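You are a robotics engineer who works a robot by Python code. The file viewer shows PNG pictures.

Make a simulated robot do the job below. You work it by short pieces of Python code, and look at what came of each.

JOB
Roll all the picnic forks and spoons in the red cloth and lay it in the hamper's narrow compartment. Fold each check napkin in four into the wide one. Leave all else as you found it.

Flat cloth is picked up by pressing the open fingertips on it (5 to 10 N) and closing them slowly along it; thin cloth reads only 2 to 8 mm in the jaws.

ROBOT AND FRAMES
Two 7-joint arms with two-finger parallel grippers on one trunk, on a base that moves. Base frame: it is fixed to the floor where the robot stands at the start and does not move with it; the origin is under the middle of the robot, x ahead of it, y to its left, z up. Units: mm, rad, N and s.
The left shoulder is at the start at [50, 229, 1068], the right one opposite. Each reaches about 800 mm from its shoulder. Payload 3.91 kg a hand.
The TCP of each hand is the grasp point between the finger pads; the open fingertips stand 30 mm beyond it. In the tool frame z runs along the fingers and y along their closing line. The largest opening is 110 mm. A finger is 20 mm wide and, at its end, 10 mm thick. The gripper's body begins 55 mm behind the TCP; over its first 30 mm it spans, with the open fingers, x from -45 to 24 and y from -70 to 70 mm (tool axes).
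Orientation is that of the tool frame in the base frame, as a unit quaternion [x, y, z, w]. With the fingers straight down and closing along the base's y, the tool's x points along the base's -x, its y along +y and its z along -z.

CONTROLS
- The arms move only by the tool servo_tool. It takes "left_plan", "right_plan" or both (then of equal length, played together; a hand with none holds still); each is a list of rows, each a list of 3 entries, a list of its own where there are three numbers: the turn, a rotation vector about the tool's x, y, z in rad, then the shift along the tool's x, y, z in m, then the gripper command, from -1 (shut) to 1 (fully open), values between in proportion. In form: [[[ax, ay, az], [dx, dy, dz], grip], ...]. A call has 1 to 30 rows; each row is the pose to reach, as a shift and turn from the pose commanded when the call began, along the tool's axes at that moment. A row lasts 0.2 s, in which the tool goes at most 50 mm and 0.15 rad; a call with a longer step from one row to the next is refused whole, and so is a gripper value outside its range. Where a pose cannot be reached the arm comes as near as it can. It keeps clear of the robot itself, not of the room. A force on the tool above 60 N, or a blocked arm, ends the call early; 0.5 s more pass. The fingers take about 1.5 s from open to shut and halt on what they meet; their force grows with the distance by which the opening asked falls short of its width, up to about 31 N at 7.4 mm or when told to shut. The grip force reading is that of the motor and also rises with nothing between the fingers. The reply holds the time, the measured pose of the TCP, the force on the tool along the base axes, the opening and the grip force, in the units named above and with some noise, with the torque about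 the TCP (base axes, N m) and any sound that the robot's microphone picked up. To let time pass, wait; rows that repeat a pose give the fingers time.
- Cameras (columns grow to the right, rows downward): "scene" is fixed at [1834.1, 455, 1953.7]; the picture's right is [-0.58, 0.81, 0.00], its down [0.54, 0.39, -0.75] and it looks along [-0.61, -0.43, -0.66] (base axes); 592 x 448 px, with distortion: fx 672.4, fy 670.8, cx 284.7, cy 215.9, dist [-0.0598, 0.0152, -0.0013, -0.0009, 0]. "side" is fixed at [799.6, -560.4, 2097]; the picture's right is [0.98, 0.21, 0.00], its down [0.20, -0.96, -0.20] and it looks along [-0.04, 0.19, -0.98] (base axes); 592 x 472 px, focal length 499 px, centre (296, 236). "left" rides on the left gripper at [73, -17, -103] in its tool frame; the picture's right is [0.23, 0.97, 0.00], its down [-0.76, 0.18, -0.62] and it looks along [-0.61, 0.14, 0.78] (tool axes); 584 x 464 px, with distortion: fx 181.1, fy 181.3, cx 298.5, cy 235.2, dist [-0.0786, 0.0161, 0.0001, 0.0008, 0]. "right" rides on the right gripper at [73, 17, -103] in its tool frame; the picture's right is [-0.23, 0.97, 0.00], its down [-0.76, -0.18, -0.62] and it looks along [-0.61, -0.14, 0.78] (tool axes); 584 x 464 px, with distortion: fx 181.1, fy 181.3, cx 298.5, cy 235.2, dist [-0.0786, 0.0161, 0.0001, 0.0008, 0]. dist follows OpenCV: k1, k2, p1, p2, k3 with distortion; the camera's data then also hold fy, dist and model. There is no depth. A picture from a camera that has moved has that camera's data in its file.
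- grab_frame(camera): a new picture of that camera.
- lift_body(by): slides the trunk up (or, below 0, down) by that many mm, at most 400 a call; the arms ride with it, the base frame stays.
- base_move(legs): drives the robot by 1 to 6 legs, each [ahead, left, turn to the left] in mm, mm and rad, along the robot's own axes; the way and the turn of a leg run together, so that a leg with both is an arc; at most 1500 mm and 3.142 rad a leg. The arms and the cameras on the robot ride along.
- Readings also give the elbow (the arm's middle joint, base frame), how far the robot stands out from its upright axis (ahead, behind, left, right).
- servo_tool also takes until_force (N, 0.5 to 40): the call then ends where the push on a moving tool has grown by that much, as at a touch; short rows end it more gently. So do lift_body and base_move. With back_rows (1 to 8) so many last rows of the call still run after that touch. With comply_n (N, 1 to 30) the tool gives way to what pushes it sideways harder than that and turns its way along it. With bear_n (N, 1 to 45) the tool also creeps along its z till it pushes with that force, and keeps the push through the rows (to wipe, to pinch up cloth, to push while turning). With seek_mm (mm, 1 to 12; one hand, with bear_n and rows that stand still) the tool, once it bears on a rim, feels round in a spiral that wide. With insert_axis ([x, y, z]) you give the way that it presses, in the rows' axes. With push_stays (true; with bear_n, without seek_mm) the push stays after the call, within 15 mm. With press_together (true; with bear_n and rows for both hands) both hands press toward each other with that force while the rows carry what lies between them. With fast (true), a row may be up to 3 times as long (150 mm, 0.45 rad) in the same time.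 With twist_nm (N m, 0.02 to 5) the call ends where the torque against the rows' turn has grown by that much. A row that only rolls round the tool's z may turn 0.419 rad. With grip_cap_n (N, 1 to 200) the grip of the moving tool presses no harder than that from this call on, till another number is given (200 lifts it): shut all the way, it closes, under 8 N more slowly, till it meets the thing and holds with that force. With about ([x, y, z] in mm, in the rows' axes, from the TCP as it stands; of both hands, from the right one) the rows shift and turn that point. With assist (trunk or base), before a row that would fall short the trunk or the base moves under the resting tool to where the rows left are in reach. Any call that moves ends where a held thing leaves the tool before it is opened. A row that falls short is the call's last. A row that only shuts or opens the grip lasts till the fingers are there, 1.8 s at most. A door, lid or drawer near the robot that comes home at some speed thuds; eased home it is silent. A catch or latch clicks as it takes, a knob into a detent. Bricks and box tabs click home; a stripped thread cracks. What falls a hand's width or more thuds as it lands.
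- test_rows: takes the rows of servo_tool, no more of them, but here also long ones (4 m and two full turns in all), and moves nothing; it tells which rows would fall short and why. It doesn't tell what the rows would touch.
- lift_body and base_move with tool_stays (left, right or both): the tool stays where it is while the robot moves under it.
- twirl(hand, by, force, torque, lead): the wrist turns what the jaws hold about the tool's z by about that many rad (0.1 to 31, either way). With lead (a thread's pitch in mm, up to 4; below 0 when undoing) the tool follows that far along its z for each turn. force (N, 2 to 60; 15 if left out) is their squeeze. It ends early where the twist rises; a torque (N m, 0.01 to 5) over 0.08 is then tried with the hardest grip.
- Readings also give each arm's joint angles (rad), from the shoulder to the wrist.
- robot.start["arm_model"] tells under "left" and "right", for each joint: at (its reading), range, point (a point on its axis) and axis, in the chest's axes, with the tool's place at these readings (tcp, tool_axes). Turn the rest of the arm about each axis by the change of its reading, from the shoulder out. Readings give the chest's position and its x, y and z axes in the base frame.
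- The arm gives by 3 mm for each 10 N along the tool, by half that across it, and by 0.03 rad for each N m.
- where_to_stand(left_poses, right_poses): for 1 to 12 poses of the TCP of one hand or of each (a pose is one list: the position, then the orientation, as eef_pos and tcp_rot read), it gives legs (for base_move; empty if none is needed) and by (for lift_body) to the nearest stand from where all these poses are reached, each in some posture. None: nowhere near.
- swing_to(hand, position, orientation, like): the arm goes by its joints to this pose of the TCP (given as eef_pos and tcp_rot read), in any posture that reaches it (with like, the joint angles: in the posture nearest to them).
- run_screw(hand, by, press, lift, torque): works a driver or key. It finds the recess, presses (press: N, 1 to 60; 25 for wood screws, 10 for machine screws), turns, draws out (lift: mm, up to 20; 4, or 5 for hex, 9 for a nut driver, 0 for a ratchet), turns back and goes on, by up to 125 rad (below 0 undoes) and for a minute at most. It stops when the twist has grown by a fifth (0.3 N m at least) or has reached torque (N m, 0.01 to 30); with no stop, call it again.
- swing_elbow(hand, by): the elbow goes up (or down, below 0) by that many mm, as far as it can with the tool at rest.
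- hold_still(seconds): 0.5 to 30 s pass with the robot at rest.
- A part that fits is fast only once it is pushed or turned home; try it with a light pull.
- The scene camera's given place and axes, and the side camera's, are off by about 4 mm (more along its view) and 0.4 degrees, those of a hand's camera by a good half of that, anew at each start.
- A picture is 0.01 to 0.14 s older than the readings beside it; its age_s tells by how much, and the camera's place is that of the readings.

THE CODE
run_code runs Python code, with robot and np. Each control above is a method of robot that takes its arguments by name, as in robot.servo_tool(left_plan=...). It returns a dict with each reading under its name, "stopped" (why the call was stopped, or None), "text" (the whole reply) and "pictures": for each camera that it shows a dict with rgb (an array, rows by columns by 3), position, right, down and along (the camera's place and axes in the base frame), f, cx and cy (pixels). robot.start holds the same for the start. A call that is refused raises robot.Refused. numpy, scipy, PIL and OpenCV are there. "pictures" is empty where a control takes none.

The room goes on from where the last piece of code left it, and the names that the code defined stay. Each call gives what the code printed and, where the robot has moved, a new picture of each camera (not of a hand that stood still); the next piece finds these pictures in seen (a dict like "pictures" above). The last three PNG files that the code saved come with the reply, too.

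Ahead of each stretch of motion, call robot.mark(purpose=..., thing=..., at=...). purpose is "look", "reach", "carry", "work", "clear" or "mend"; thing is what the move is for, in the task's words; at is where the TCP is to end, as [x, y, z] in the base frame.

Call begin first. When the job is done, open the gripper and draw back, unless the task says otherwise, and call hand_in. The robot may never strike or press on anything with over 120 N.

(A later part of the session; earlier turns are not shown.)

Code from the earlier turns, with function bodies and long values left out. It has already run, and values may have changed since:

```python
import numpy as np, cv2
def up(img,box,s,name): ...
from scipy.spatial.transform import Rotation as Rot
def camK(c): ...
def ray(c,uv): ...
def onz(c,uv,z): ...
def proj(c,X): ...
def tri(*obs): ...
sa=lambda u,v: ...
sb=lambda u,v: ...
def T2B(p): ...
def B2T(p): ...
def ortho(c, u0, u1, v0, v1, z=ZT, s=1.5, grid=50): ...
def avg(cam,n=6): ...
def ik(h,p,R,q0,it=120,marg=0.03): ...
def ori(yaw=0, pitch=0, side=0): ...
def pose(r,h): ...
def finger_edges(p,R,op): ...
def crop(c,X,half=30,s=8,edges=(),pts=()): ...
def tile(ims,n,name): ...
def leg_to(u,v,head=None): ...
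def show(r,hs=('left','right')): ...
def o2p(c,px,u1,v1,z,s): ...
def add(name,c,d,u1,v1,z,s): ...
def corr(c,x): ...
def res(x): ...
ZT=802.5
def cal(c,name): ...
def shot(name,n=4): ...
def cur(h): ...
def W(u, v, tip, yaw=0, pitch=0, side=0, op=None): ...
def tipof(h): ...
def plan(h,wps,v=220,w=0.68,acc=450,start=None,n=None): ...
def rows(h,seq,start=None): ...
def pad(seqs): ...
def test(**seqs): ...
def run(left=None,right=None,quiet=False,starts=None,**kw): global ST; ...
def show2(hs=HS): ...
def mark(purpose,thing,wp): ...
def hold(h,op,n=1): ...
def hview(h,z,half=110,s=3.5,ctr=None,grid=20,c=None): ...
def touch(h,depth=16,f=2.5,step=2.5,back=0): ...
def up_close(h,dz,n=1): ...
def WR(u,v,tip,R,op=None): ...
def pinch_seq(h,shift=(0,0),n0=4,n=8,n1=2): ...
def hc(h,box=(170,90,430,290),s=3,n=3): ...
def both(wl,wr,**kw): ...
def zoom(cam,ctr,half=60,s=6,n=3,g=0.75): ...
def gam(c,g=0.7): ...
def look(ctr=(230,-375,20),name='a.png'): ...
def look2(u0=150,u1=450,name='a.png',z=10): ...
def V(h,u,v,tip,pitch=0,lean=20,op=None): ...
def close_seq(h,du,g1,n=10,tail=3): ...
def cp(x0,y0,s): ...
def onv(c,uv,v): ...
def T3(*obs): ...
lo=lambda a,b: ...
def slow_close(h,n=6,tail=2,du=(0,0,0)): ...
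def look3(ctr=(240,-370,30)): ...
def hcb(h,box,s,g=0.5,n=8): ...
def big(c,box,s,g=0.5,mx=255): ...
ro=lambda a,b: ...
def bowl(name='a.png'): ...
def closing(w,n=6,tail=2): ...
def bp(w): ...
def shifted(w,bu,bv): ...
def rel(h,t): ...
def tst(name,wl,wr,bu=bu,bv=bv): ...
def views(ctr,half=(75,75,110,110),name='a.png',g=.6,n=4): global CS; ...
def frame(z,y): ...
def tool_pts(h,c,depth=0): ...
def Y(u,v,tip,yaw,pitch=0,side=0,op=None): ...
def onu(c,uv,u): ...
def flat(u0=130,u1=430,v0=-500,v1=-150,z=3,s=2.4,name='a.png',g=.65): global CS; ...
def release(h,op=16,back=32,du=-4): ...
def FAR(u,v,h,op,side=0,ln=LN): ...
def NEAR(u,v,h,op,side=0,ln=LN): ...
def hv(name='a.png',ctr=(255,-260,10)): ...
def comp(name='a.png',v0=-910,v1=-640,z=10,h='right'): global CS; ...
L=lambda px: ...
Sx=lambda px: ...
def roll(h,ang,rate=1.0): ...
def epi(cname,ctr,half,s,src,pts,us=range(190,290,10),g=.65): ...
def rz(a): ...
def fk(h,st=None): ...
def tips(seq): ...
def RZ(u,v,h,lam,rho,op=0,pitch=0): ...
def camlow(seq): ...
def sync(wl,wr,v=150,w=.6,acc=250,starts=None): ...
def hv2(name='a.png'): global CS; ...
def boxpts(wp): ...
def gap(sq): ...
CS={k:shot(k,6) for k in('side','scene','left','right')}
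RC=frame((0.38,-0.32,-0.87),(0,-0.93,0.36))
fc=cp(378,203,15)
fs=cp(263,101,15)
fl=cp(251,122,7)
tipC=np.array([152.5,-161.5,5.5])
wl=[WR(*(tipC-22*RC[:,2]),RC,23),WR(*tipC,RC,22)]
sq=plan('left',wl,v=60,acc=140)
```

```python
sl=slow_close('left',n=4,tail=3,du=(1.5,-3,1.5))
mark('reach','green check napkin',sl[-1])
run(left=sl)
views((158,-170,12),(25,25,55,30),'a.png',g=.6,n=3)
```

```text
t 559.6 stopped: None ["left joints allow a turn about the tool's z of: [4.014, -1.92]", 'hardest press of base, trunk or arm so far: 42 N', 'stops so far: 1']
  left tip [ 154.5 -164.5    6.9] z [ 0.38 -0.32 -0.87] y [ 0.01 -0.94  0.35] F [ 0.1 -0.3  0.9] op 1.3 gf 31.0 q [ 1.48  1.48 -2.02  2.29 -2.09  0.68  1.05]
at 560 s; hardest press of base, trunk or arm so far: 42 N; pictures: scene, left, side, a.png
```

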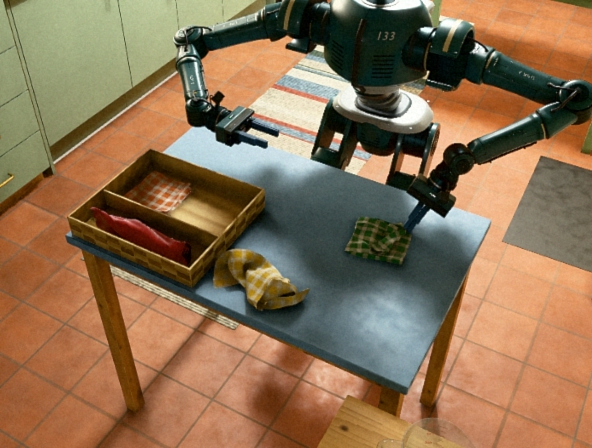

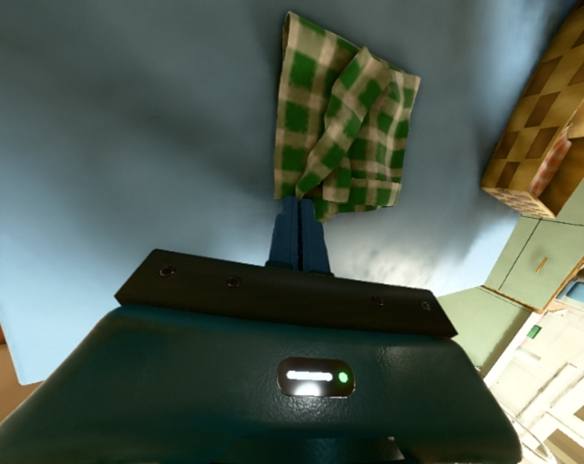

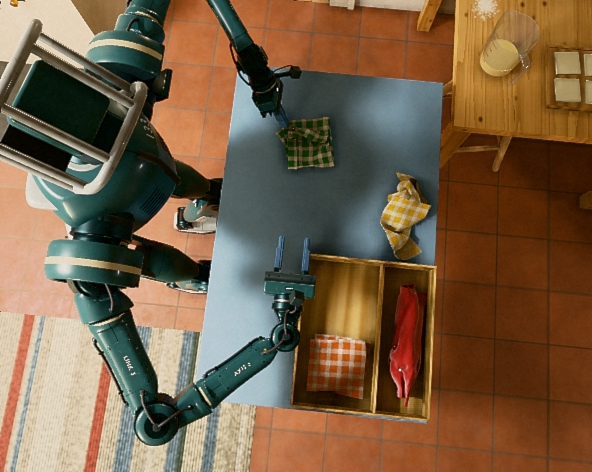

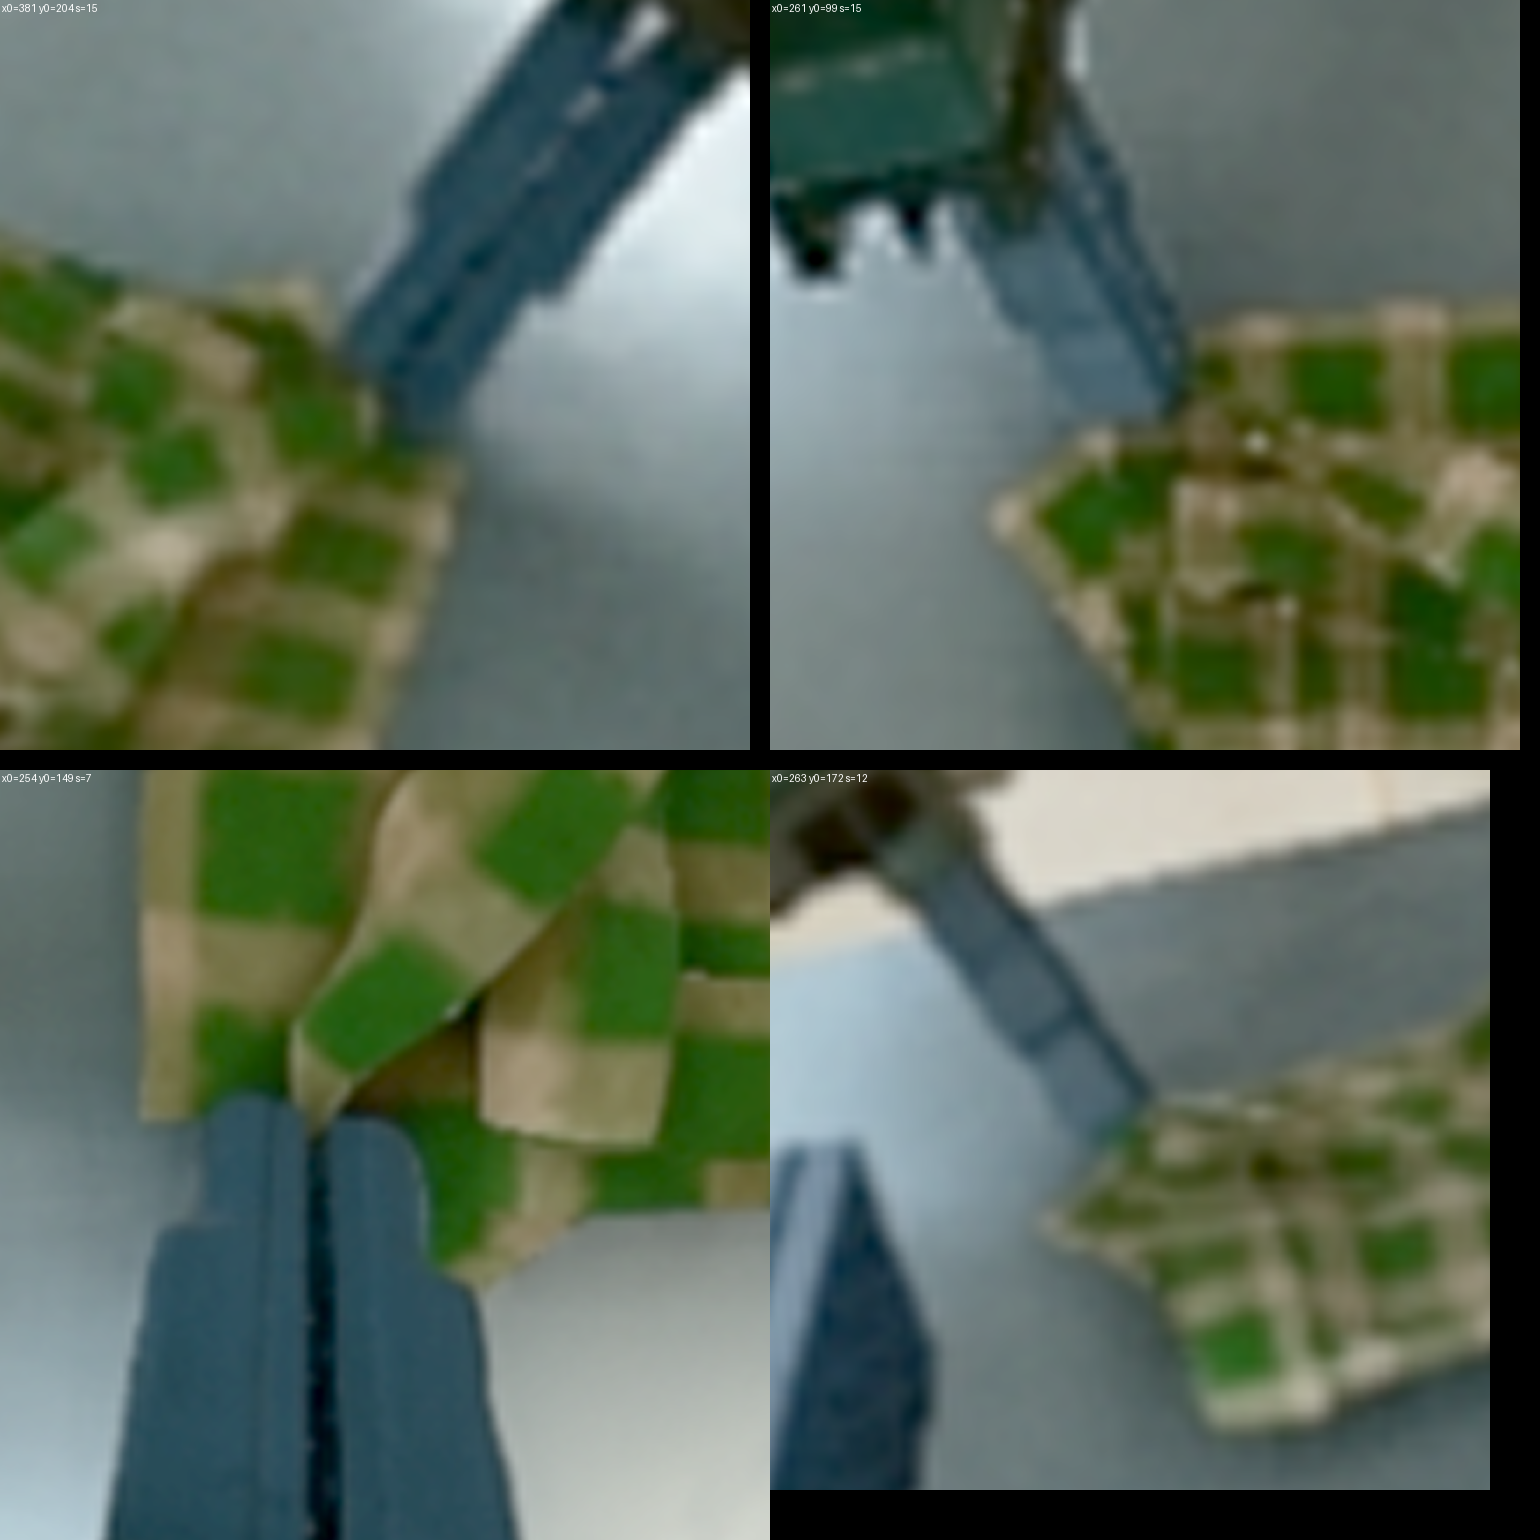

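```python
wl=[WR(165,-180,45,RC,0),W(195,-260,150,150,14,-17,0),W(212,-335,300,112,8,-16,0),V('left',215,-355,440,6,15,0)]
sq=plan('left',wl,v=140,w=.55,acc=150);test(left=sq)
mark('mend','green check napkin',wl[-1])
run(left=sq)
ST=robot.hold_still(seconds=2)
views((215,-370,250),(80,70,120,130),'a.png',g=.6,n=1)
```

```text
21 rows: every row is in reach
t 564.3 stopped: None ["left joints allow a turn about the tool's z of: [2.618, -4.014]", 'hardest press of base, trunk or arm so far: 42 N', 'stops so far: 1']
  left tip [ 214.7 -354.8  441.1] z [ 0.1  -0.26 -0.96] y [-0.99 -0.   -0.11] F [-0.1 -0.6  0.5] op 1.0 gf 30.9 q [ 2.22  0.48 -1.43  1.41 -0.99  1.78 -0.46]
at 569 s; hardest press of base, trunk or arm so far: 42 N; pictures: scene, left, side, a.png
```

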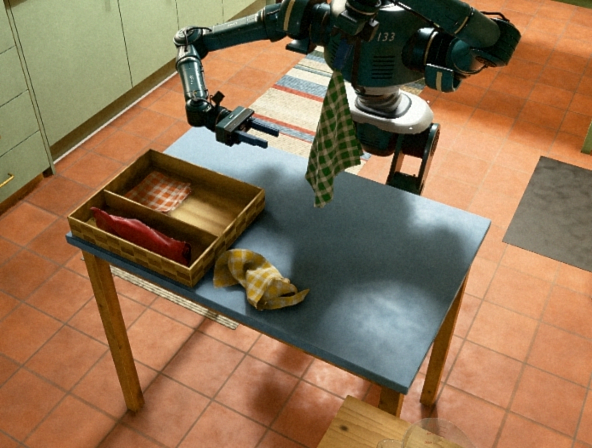

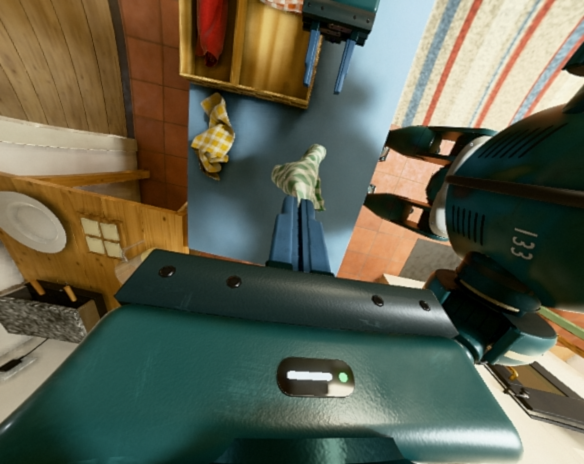

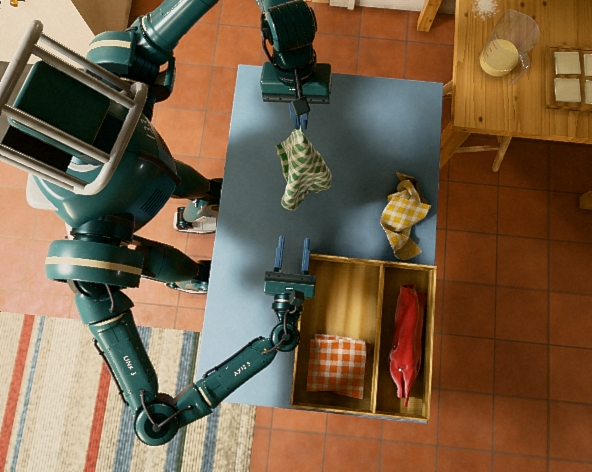

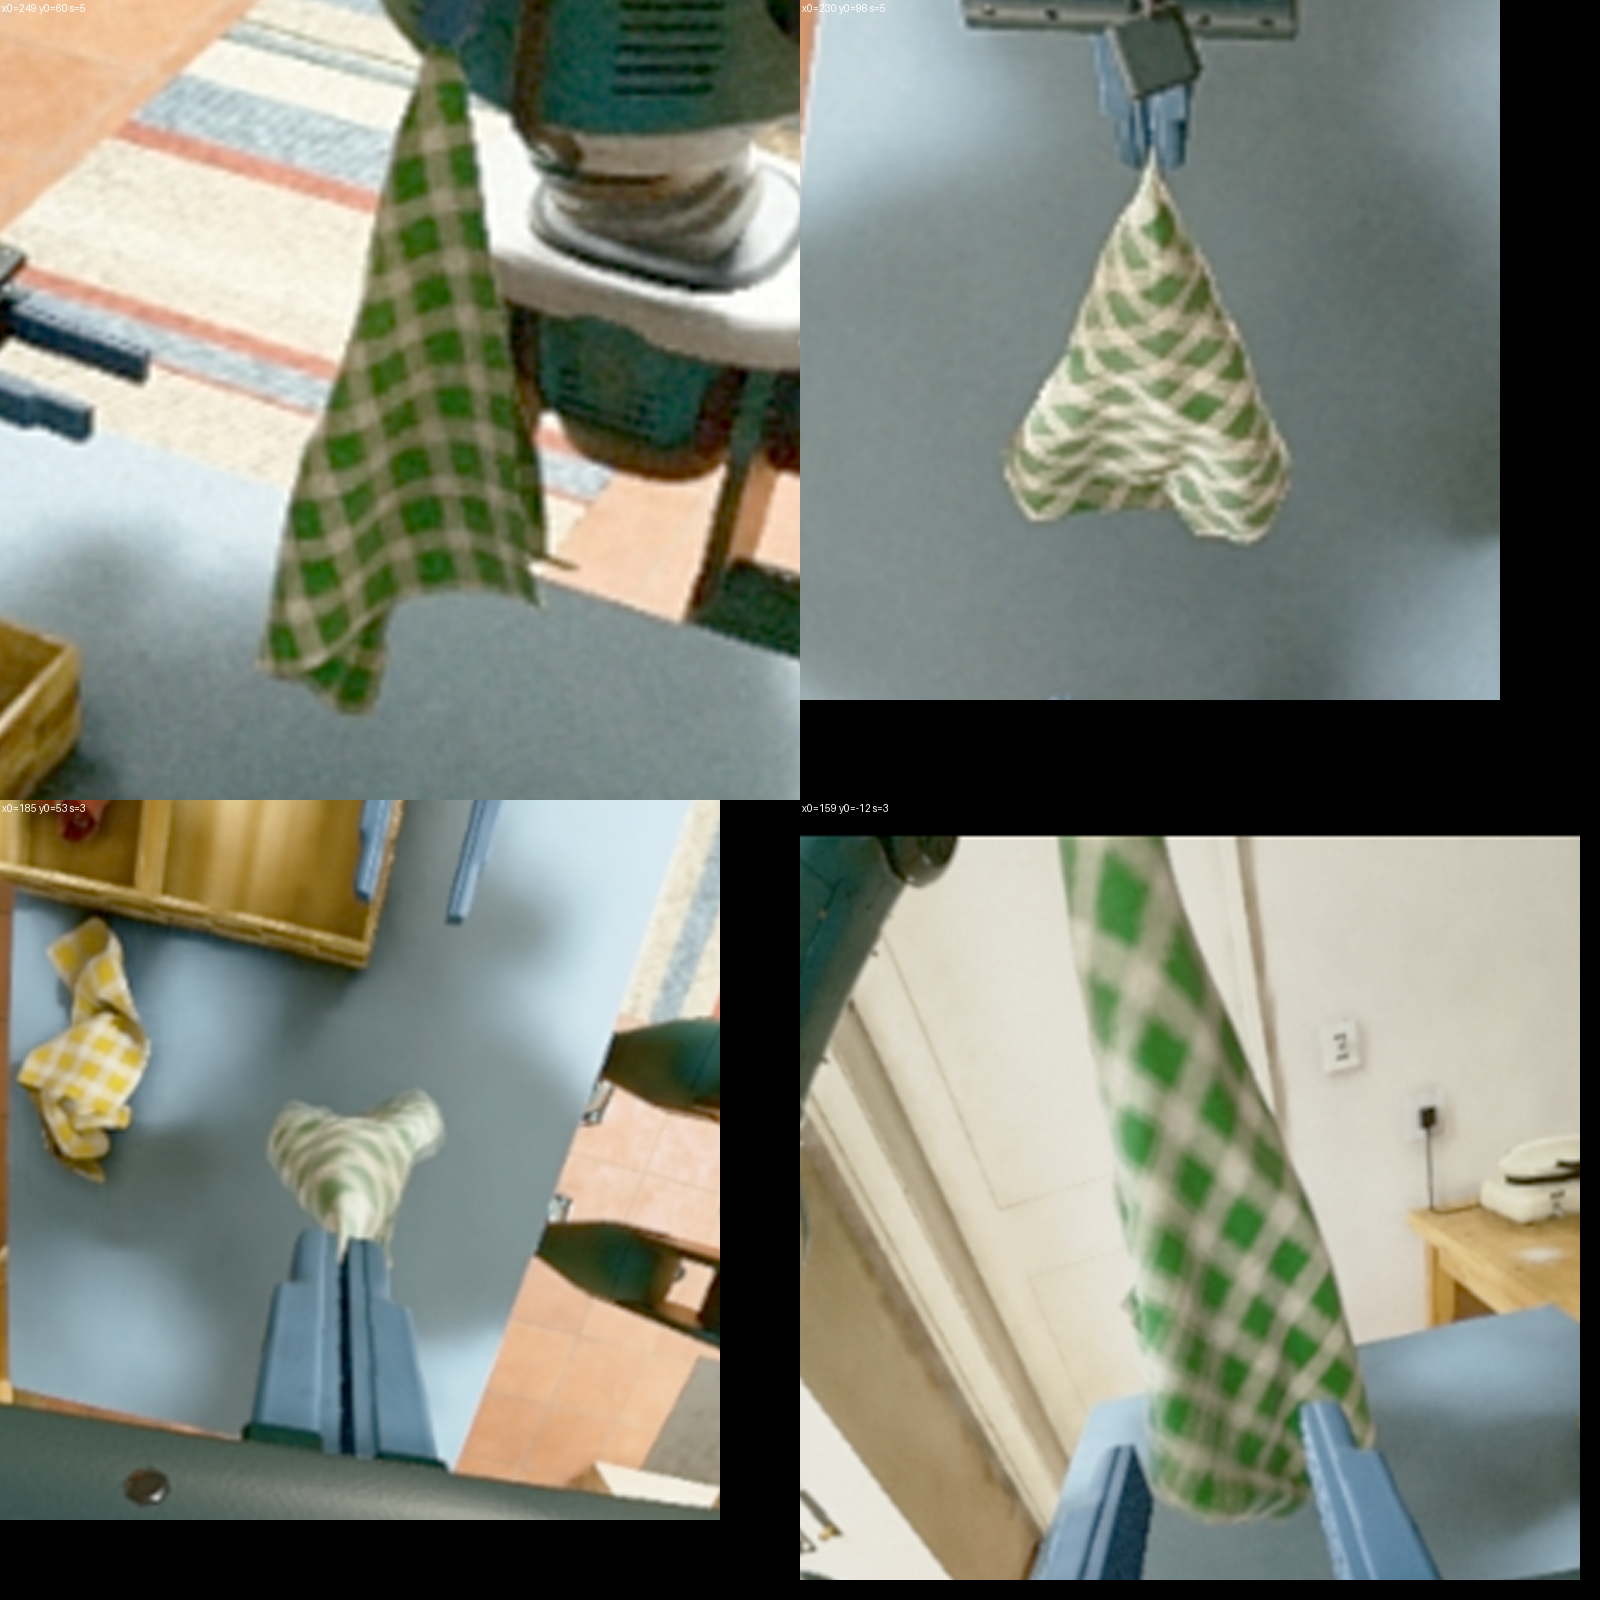

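```python
pL,RL=cur('left')
for tipf,ex in [((215,-375,440),0),((215,-375,430),-10)]:
    wl=[WR(215,(-355+tipf[1])/2,(441+tipf[2])/2,Rot.from_euler('x',ex/2,degrees=True).as_matrix()@rz(90)@RL,0),WR(*tipf,Rot.from_euler('x',ex,degrees=True).as_matrix()@rz(179)@RL,0)]
    test(left=plan('left',wl,v=150,w=.7,acc=140))
CS={k:shot(k,1) for k in('scene','side','left','right')}
X=T2B([205,-340,ZT+210])
tile([crop(gam(CS['scene'],.6),X,48,10),crop(gam(CS['side'],.7),X,48,10)],2,'a.png')
```

```text
26 rows: every row is in reach
26 rows: every row is in reach
at 569 s; hardest press of base, trunk or arm so far: 42 N; pictures: scene, side, a.png
```

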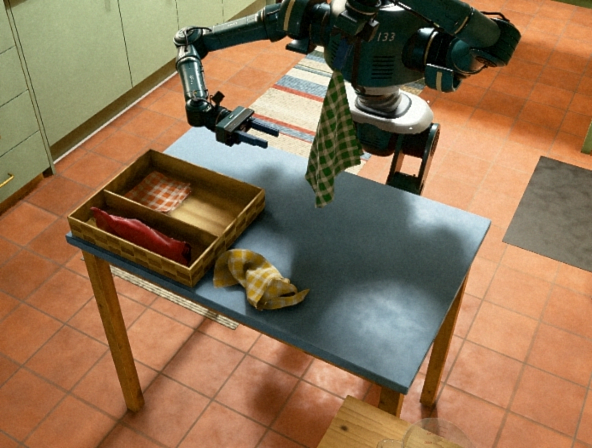

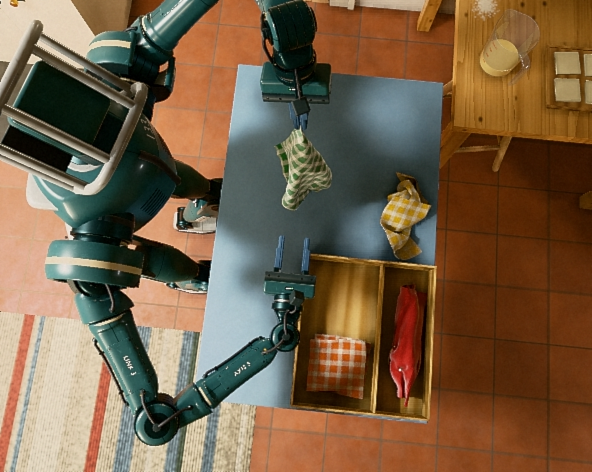

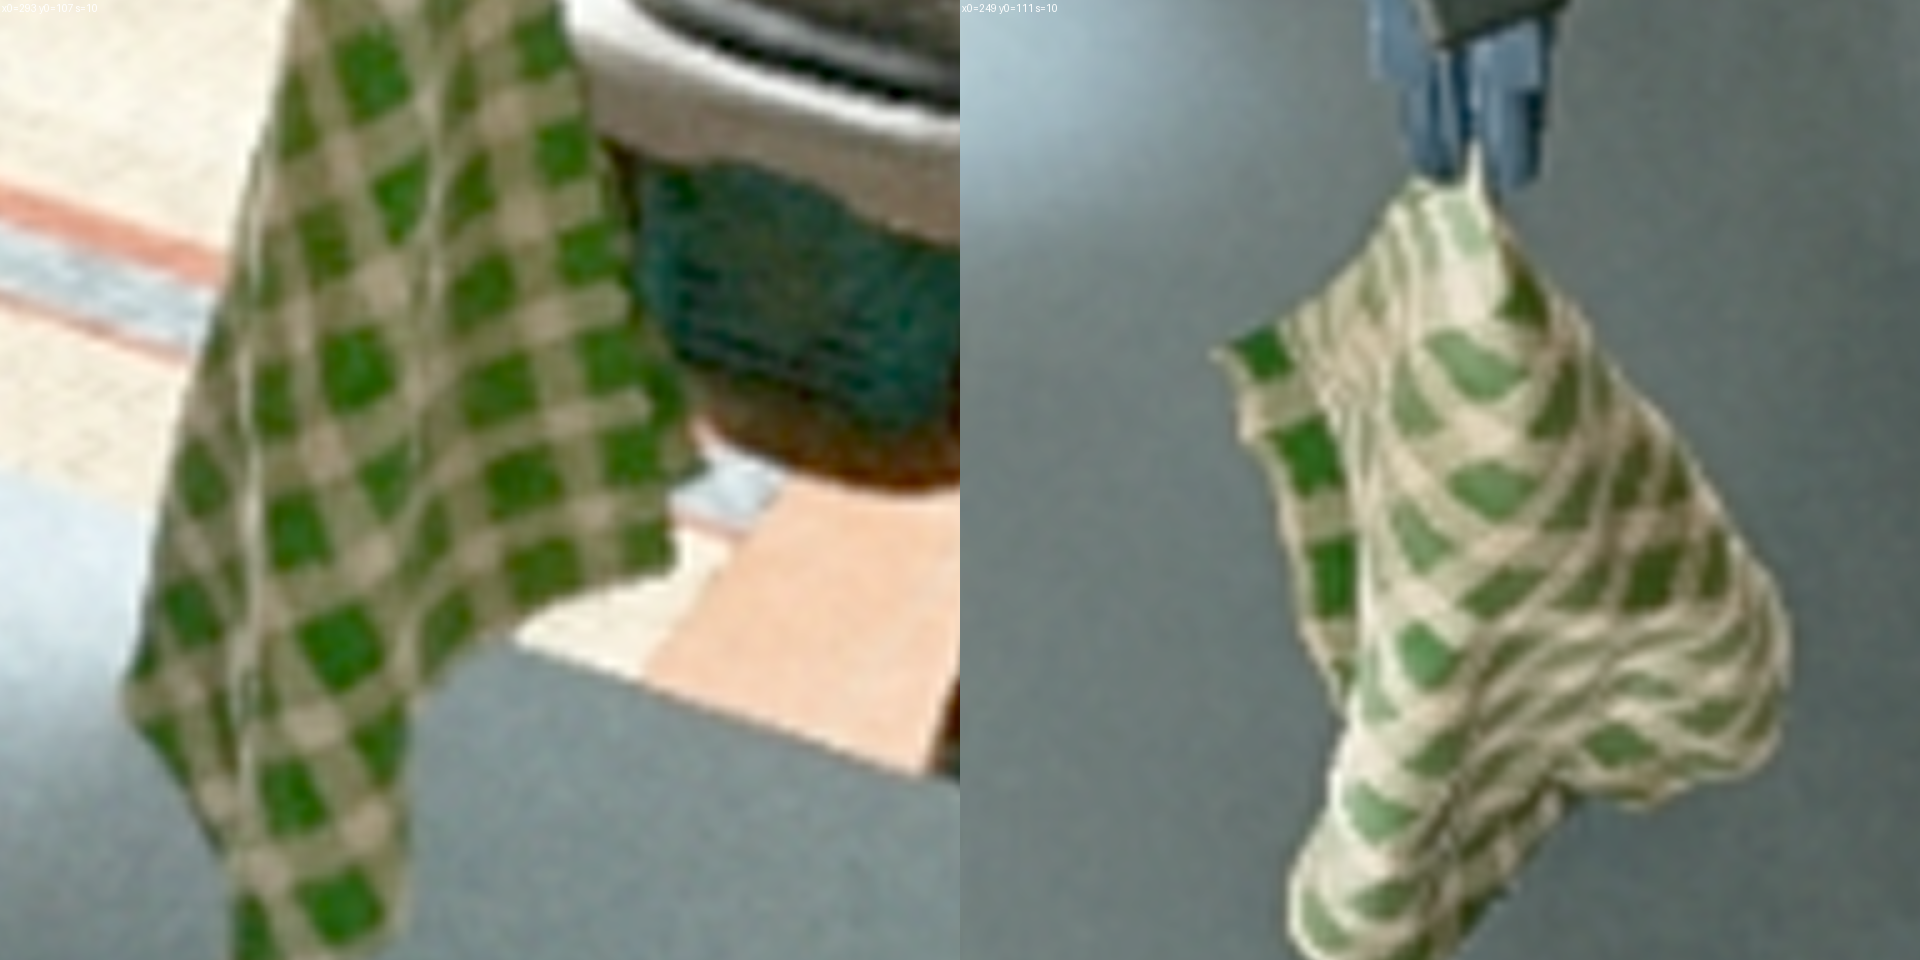

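```python
tipf,ex=(215,-385,440),-6
wl=[WR(215,-370,441,Rot.from_euler('x',ex/2,degrees=True).as_matrix()@rz(90)@RL,0),WR(*tipf,Rot.from_euler('x',ex,degrees=True).as_matrix()@rz(179)@RL,0)]
sq=plan('left',wl,v=150,w=.7,acc=115)
mark('work','green check napkin',wl[-1])
run(left=sq)
ST=robot.hold_still(seconds=3)
views((215,-410,220),(60,55,90,90),'a.png',g=.6,n=1)
```

```text
t 574.5 stopped: None ["left joints allow a turn about the tool's z of: [5.236, -0.873]", 'hardest press of base, trunk or arm so far: 42 N', 'stops so far: 1']
  left tip [ 215.3 -384.7  440.5] z [-0.1   0.16 -0.98] y [ 0.99 -0.03 -0.11] F [ 0.2 -0.5 -0.1] op 1.0 gf 30.7 q [ 2.49  0.   -2.06  0.94 -0.62  2.    2.34]
at 579 s; hardest press of base, trunk or arm so far: 42 N; pictures: scene, left, side, a.png
```

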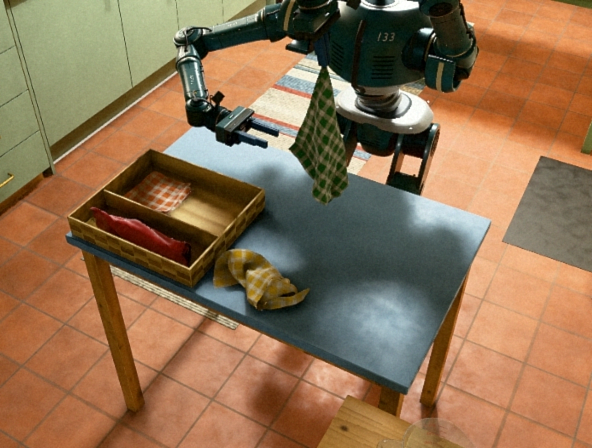

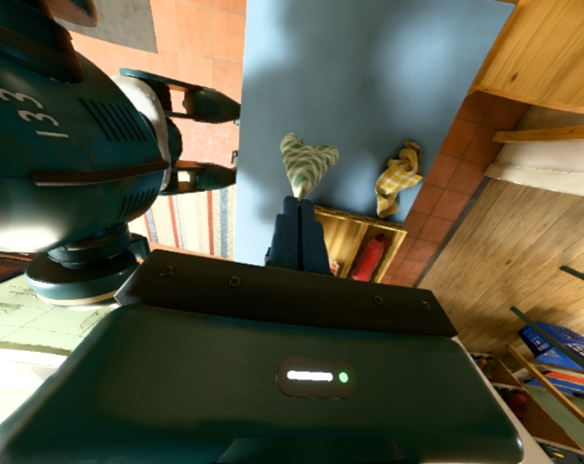

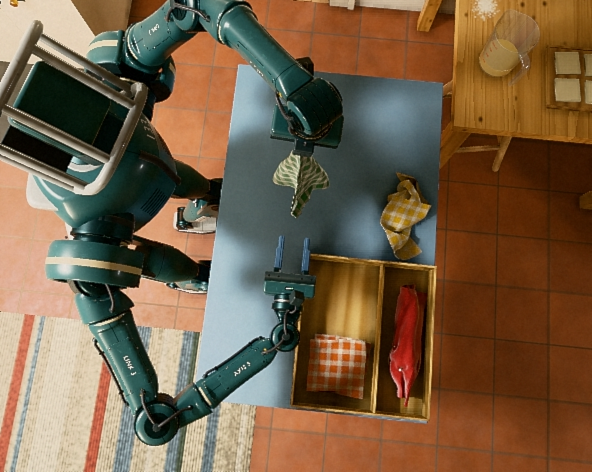

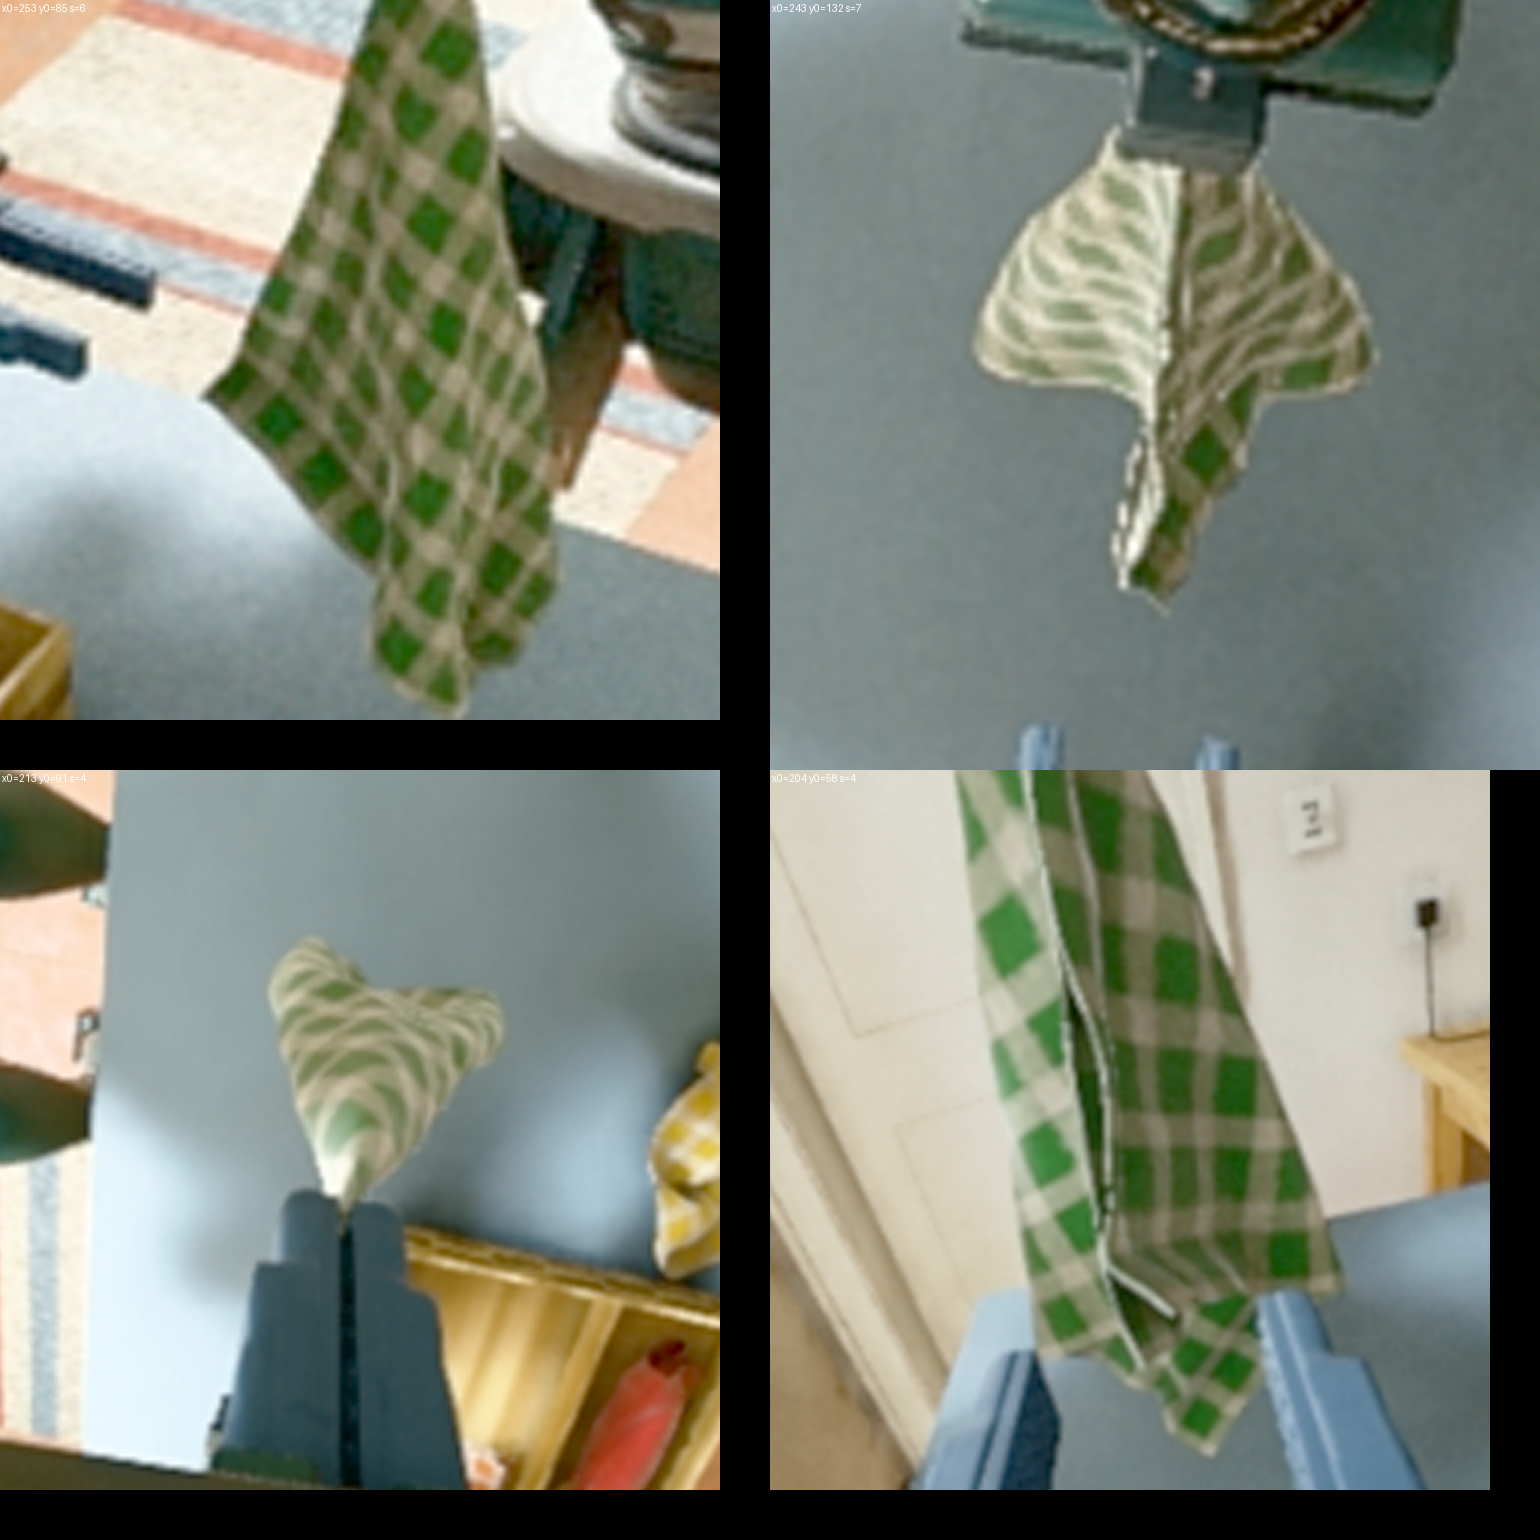

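```python
views((220,-440,195),(25,25,50,46),'a.png',g=.6,n=3)
```

```text
at 579 s; hardest press of base, trunk or arm so far: 42 N; pictures: a.png
```

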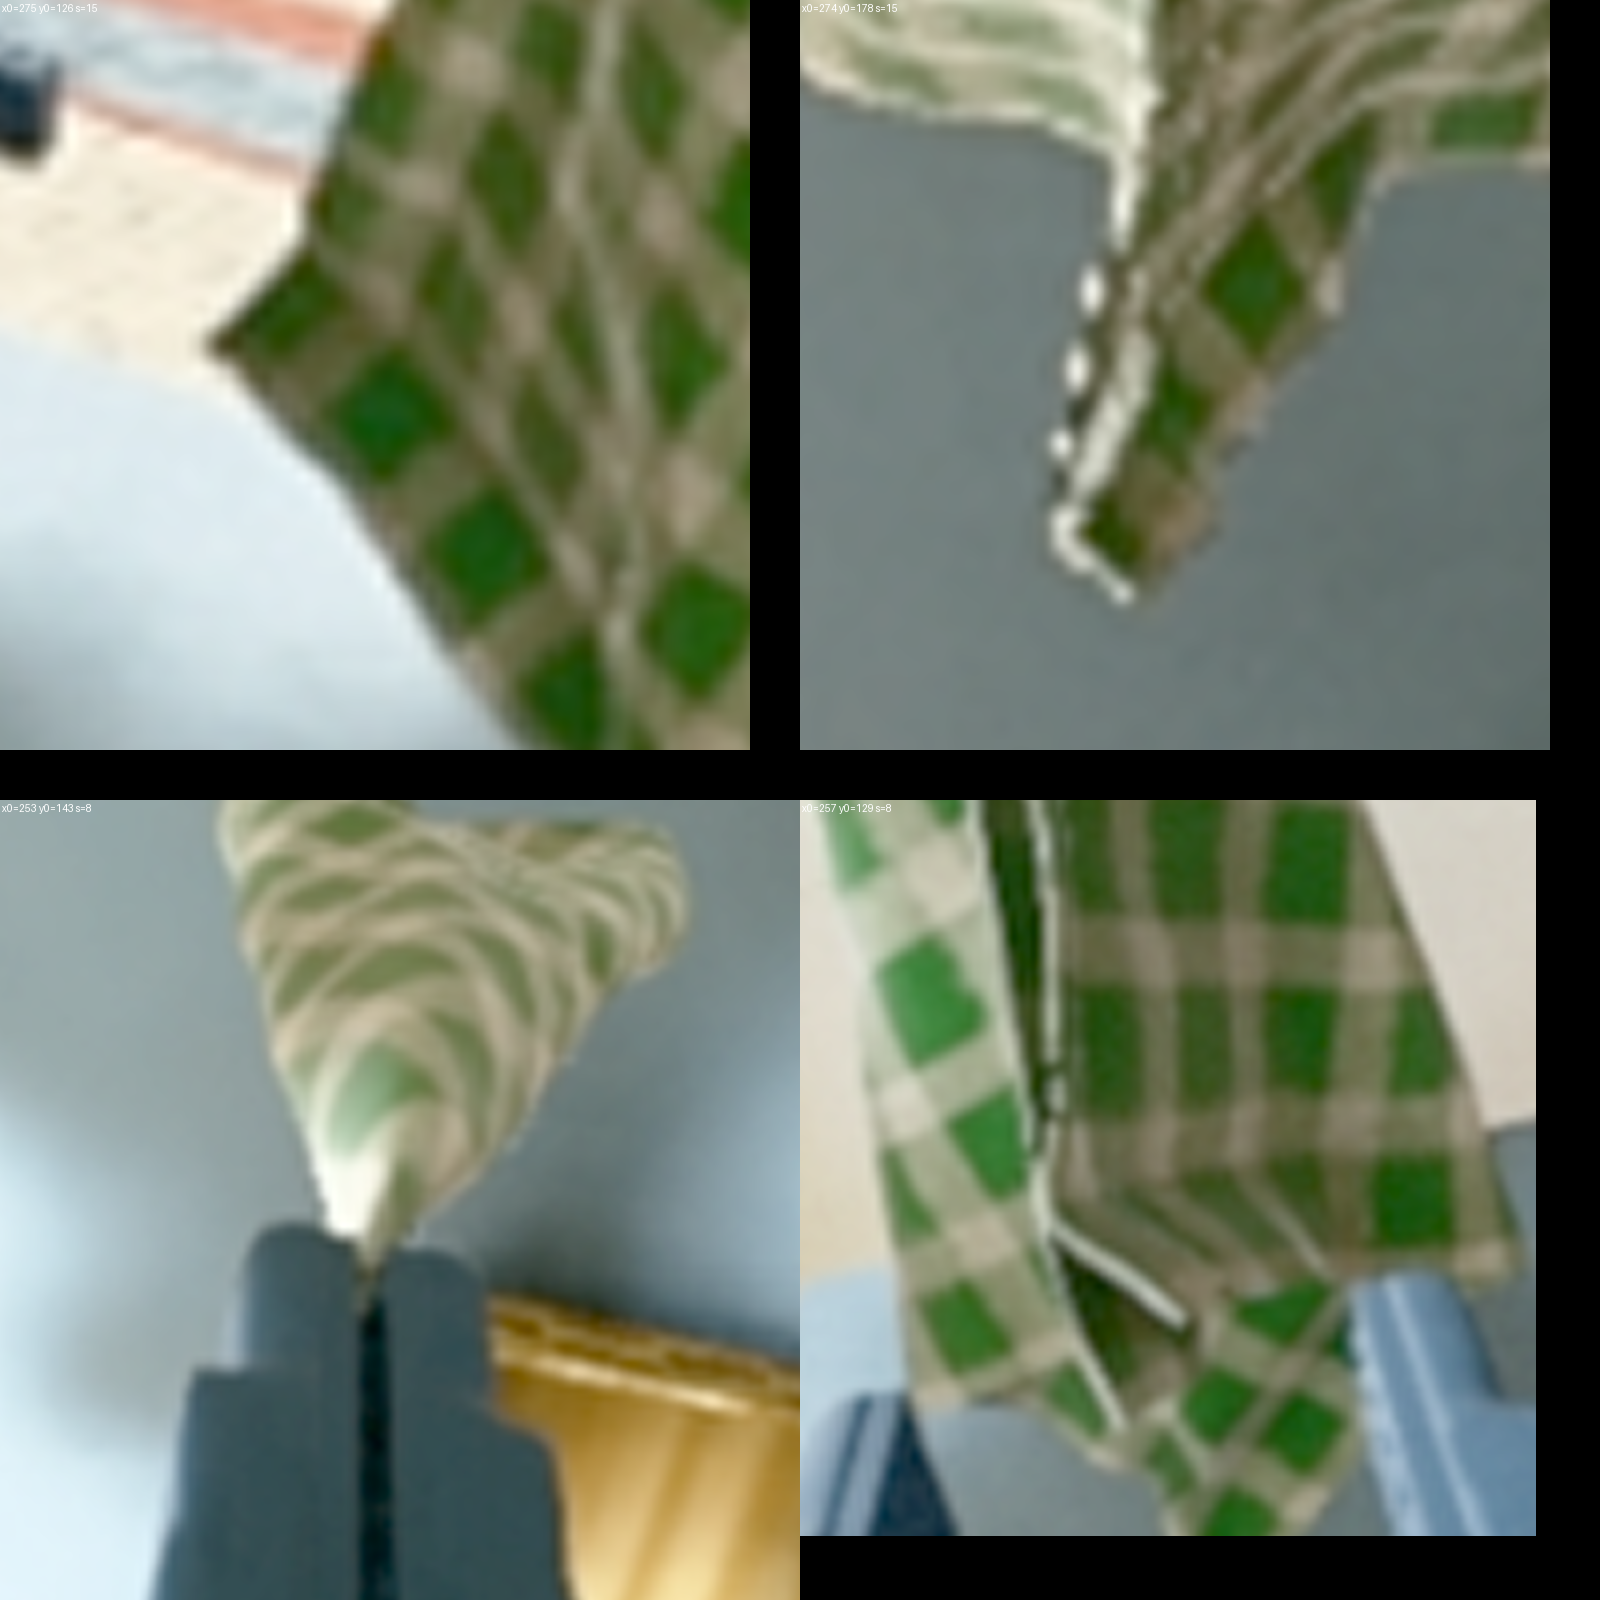

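```python
fc=cp(275,126,15);fs=cp(274,178,15);fr=cp(257,129,8)
for nm,c,s_,r in [('B',(208,348),(1128,600),(1187,1325)),('kink',(305,240),(1060,530),(1050,1235)),('sq2',(385,415),(1180,420),(1175,1235)),('sq3',(485,555),(1255,290),(1230,1225))]:
    print(nm,T3((CS['scene'],fc(*c)),(CS['side'],fs(s_[0]-800,s_[1])),(CS['right'],fr(r[0]-800,r[1]-800))))
for nm,r in [('D',(1125,1430)),('Dhem',(1050,1280)),('Dbot',(980,1400))]:
    print(nm,[np.round(onv(CS['right'],fr(r[0]-800,r[1]-800),v),0).tolist() for v in(-470,-450,-430,-410)])
P=[T2B(np.array(onv(CS['right'],fr(325,630),v))+[0,0,ZT]) for v in(-470,-460,-450,-440,-430,-420,-410)]
X=T2B([220,-440,ZT+195])
tile([crop(gam(CS['scene'],.6),X,25,15,pts=P),crop(gam(CS['side'],.6),X,25,15,pts=P)],2,'a.png')
```

```text
B (array([ 217.2, -473.4,  188. ]), [1.2, 2.9, 2.4])
kink (array([ 203.1, -465.6,  202. ]), [1.8, 0.7, 1.5])
sq2 (array([ 218.8, -442.3,  186.6]), [1.1, 1.1, 0.5])
sq3 (array([ 227.9, -417.8,  174.6]), [0.3, 1.2, 1.5])
D [[207.0, -470.0, 171.0], [204.0, -450.0, 159.0], [201.0, -430.0, 147.0], [199.0, -410.0, 134.0]]
Dhem [[203.0, -470.0, 196.0], [199.0, -450.0, 187.0], [196.0, -430.0, 178.0], [193.0, -410.0, 168.0]]
Dbot [[188.0, -470.0, 180.0], [183.0, -450.0, 169.0], [178.0, -430.0, 158.0], [173.0, -410.0, 147.0]]
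at 579 s; hardest press of base, trunk or arm so far: 42 N; pictures: a.png
```

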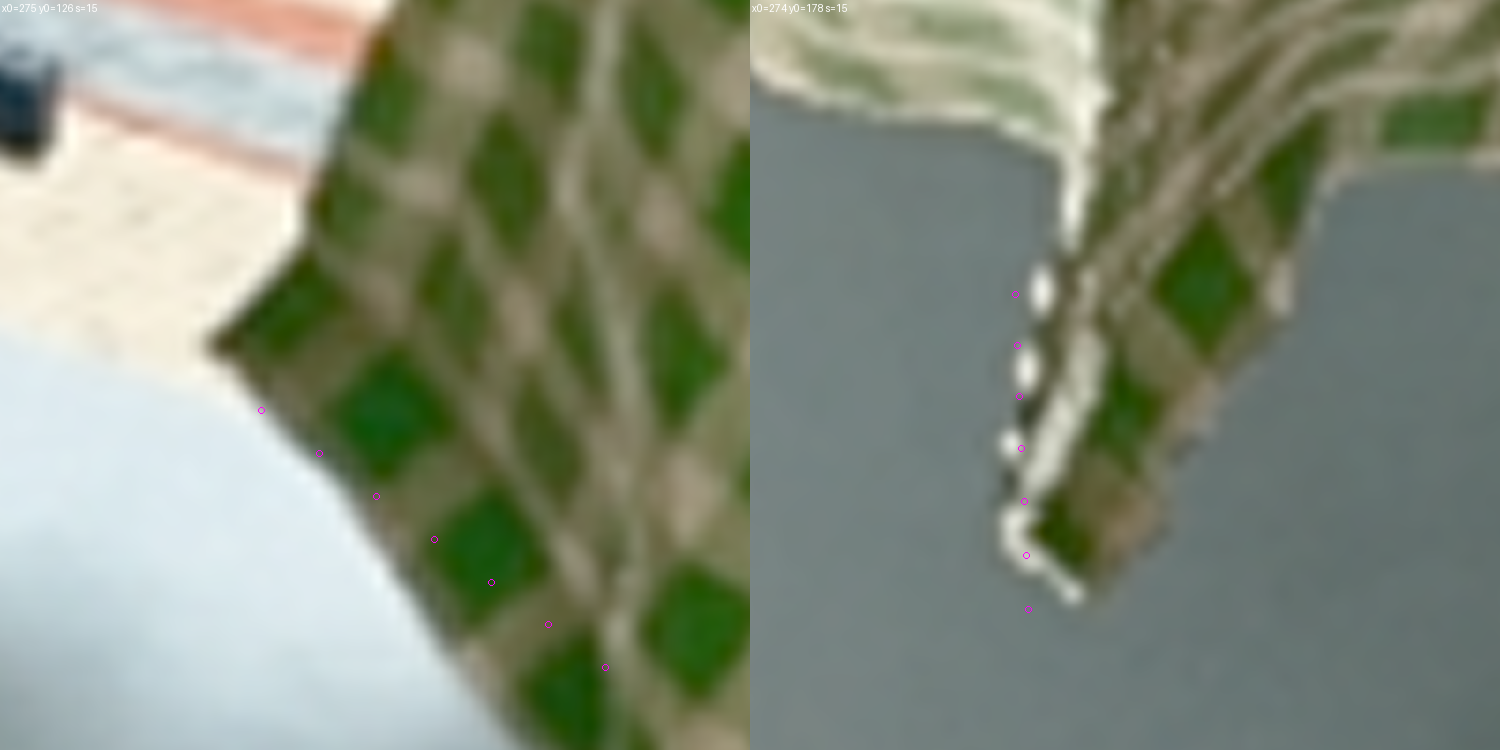

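```python
C1=CS['right'];o1=(C1,fr(325,630));oB=(C1,fr(387,525))
wr=[V('right',206,-486,168,0,100,24)]
sq=plan('right',wr,v=70,w=.4,acc=140)
mark('reach','green check napkin',wr[-1])
run(right=sq);print(fk('right').round(0)[3:6])
views((208,-462,178),(25,25,50,46),'a.png',g=.6,n=2)
```

```text
t 580.4 stopped: None ["right joints allow a turn about the tool's z of: [5.585, -1.745]", 'hardest press of base, trunk or arm so far: 42 N', 'stops so far: 1']
  right tip [ 206.  -485.5  168. ] z [-0.    0.98  0.18] y [ 1.  0. -0.] F [-0.3 -3.6  0.2] op 22.9 gf 0.0 q [ 0.79  0.93 -1.2   1.75 -0.08  0.87 -1.98]
[[ -15. -896.  194.]
 [  64. -843.  167.]
 [ 206. -702.  129.]]
at 582 s; hardest press of base, trunk or arm so far: 42 N; pictures: scene, right, side, a.png
```

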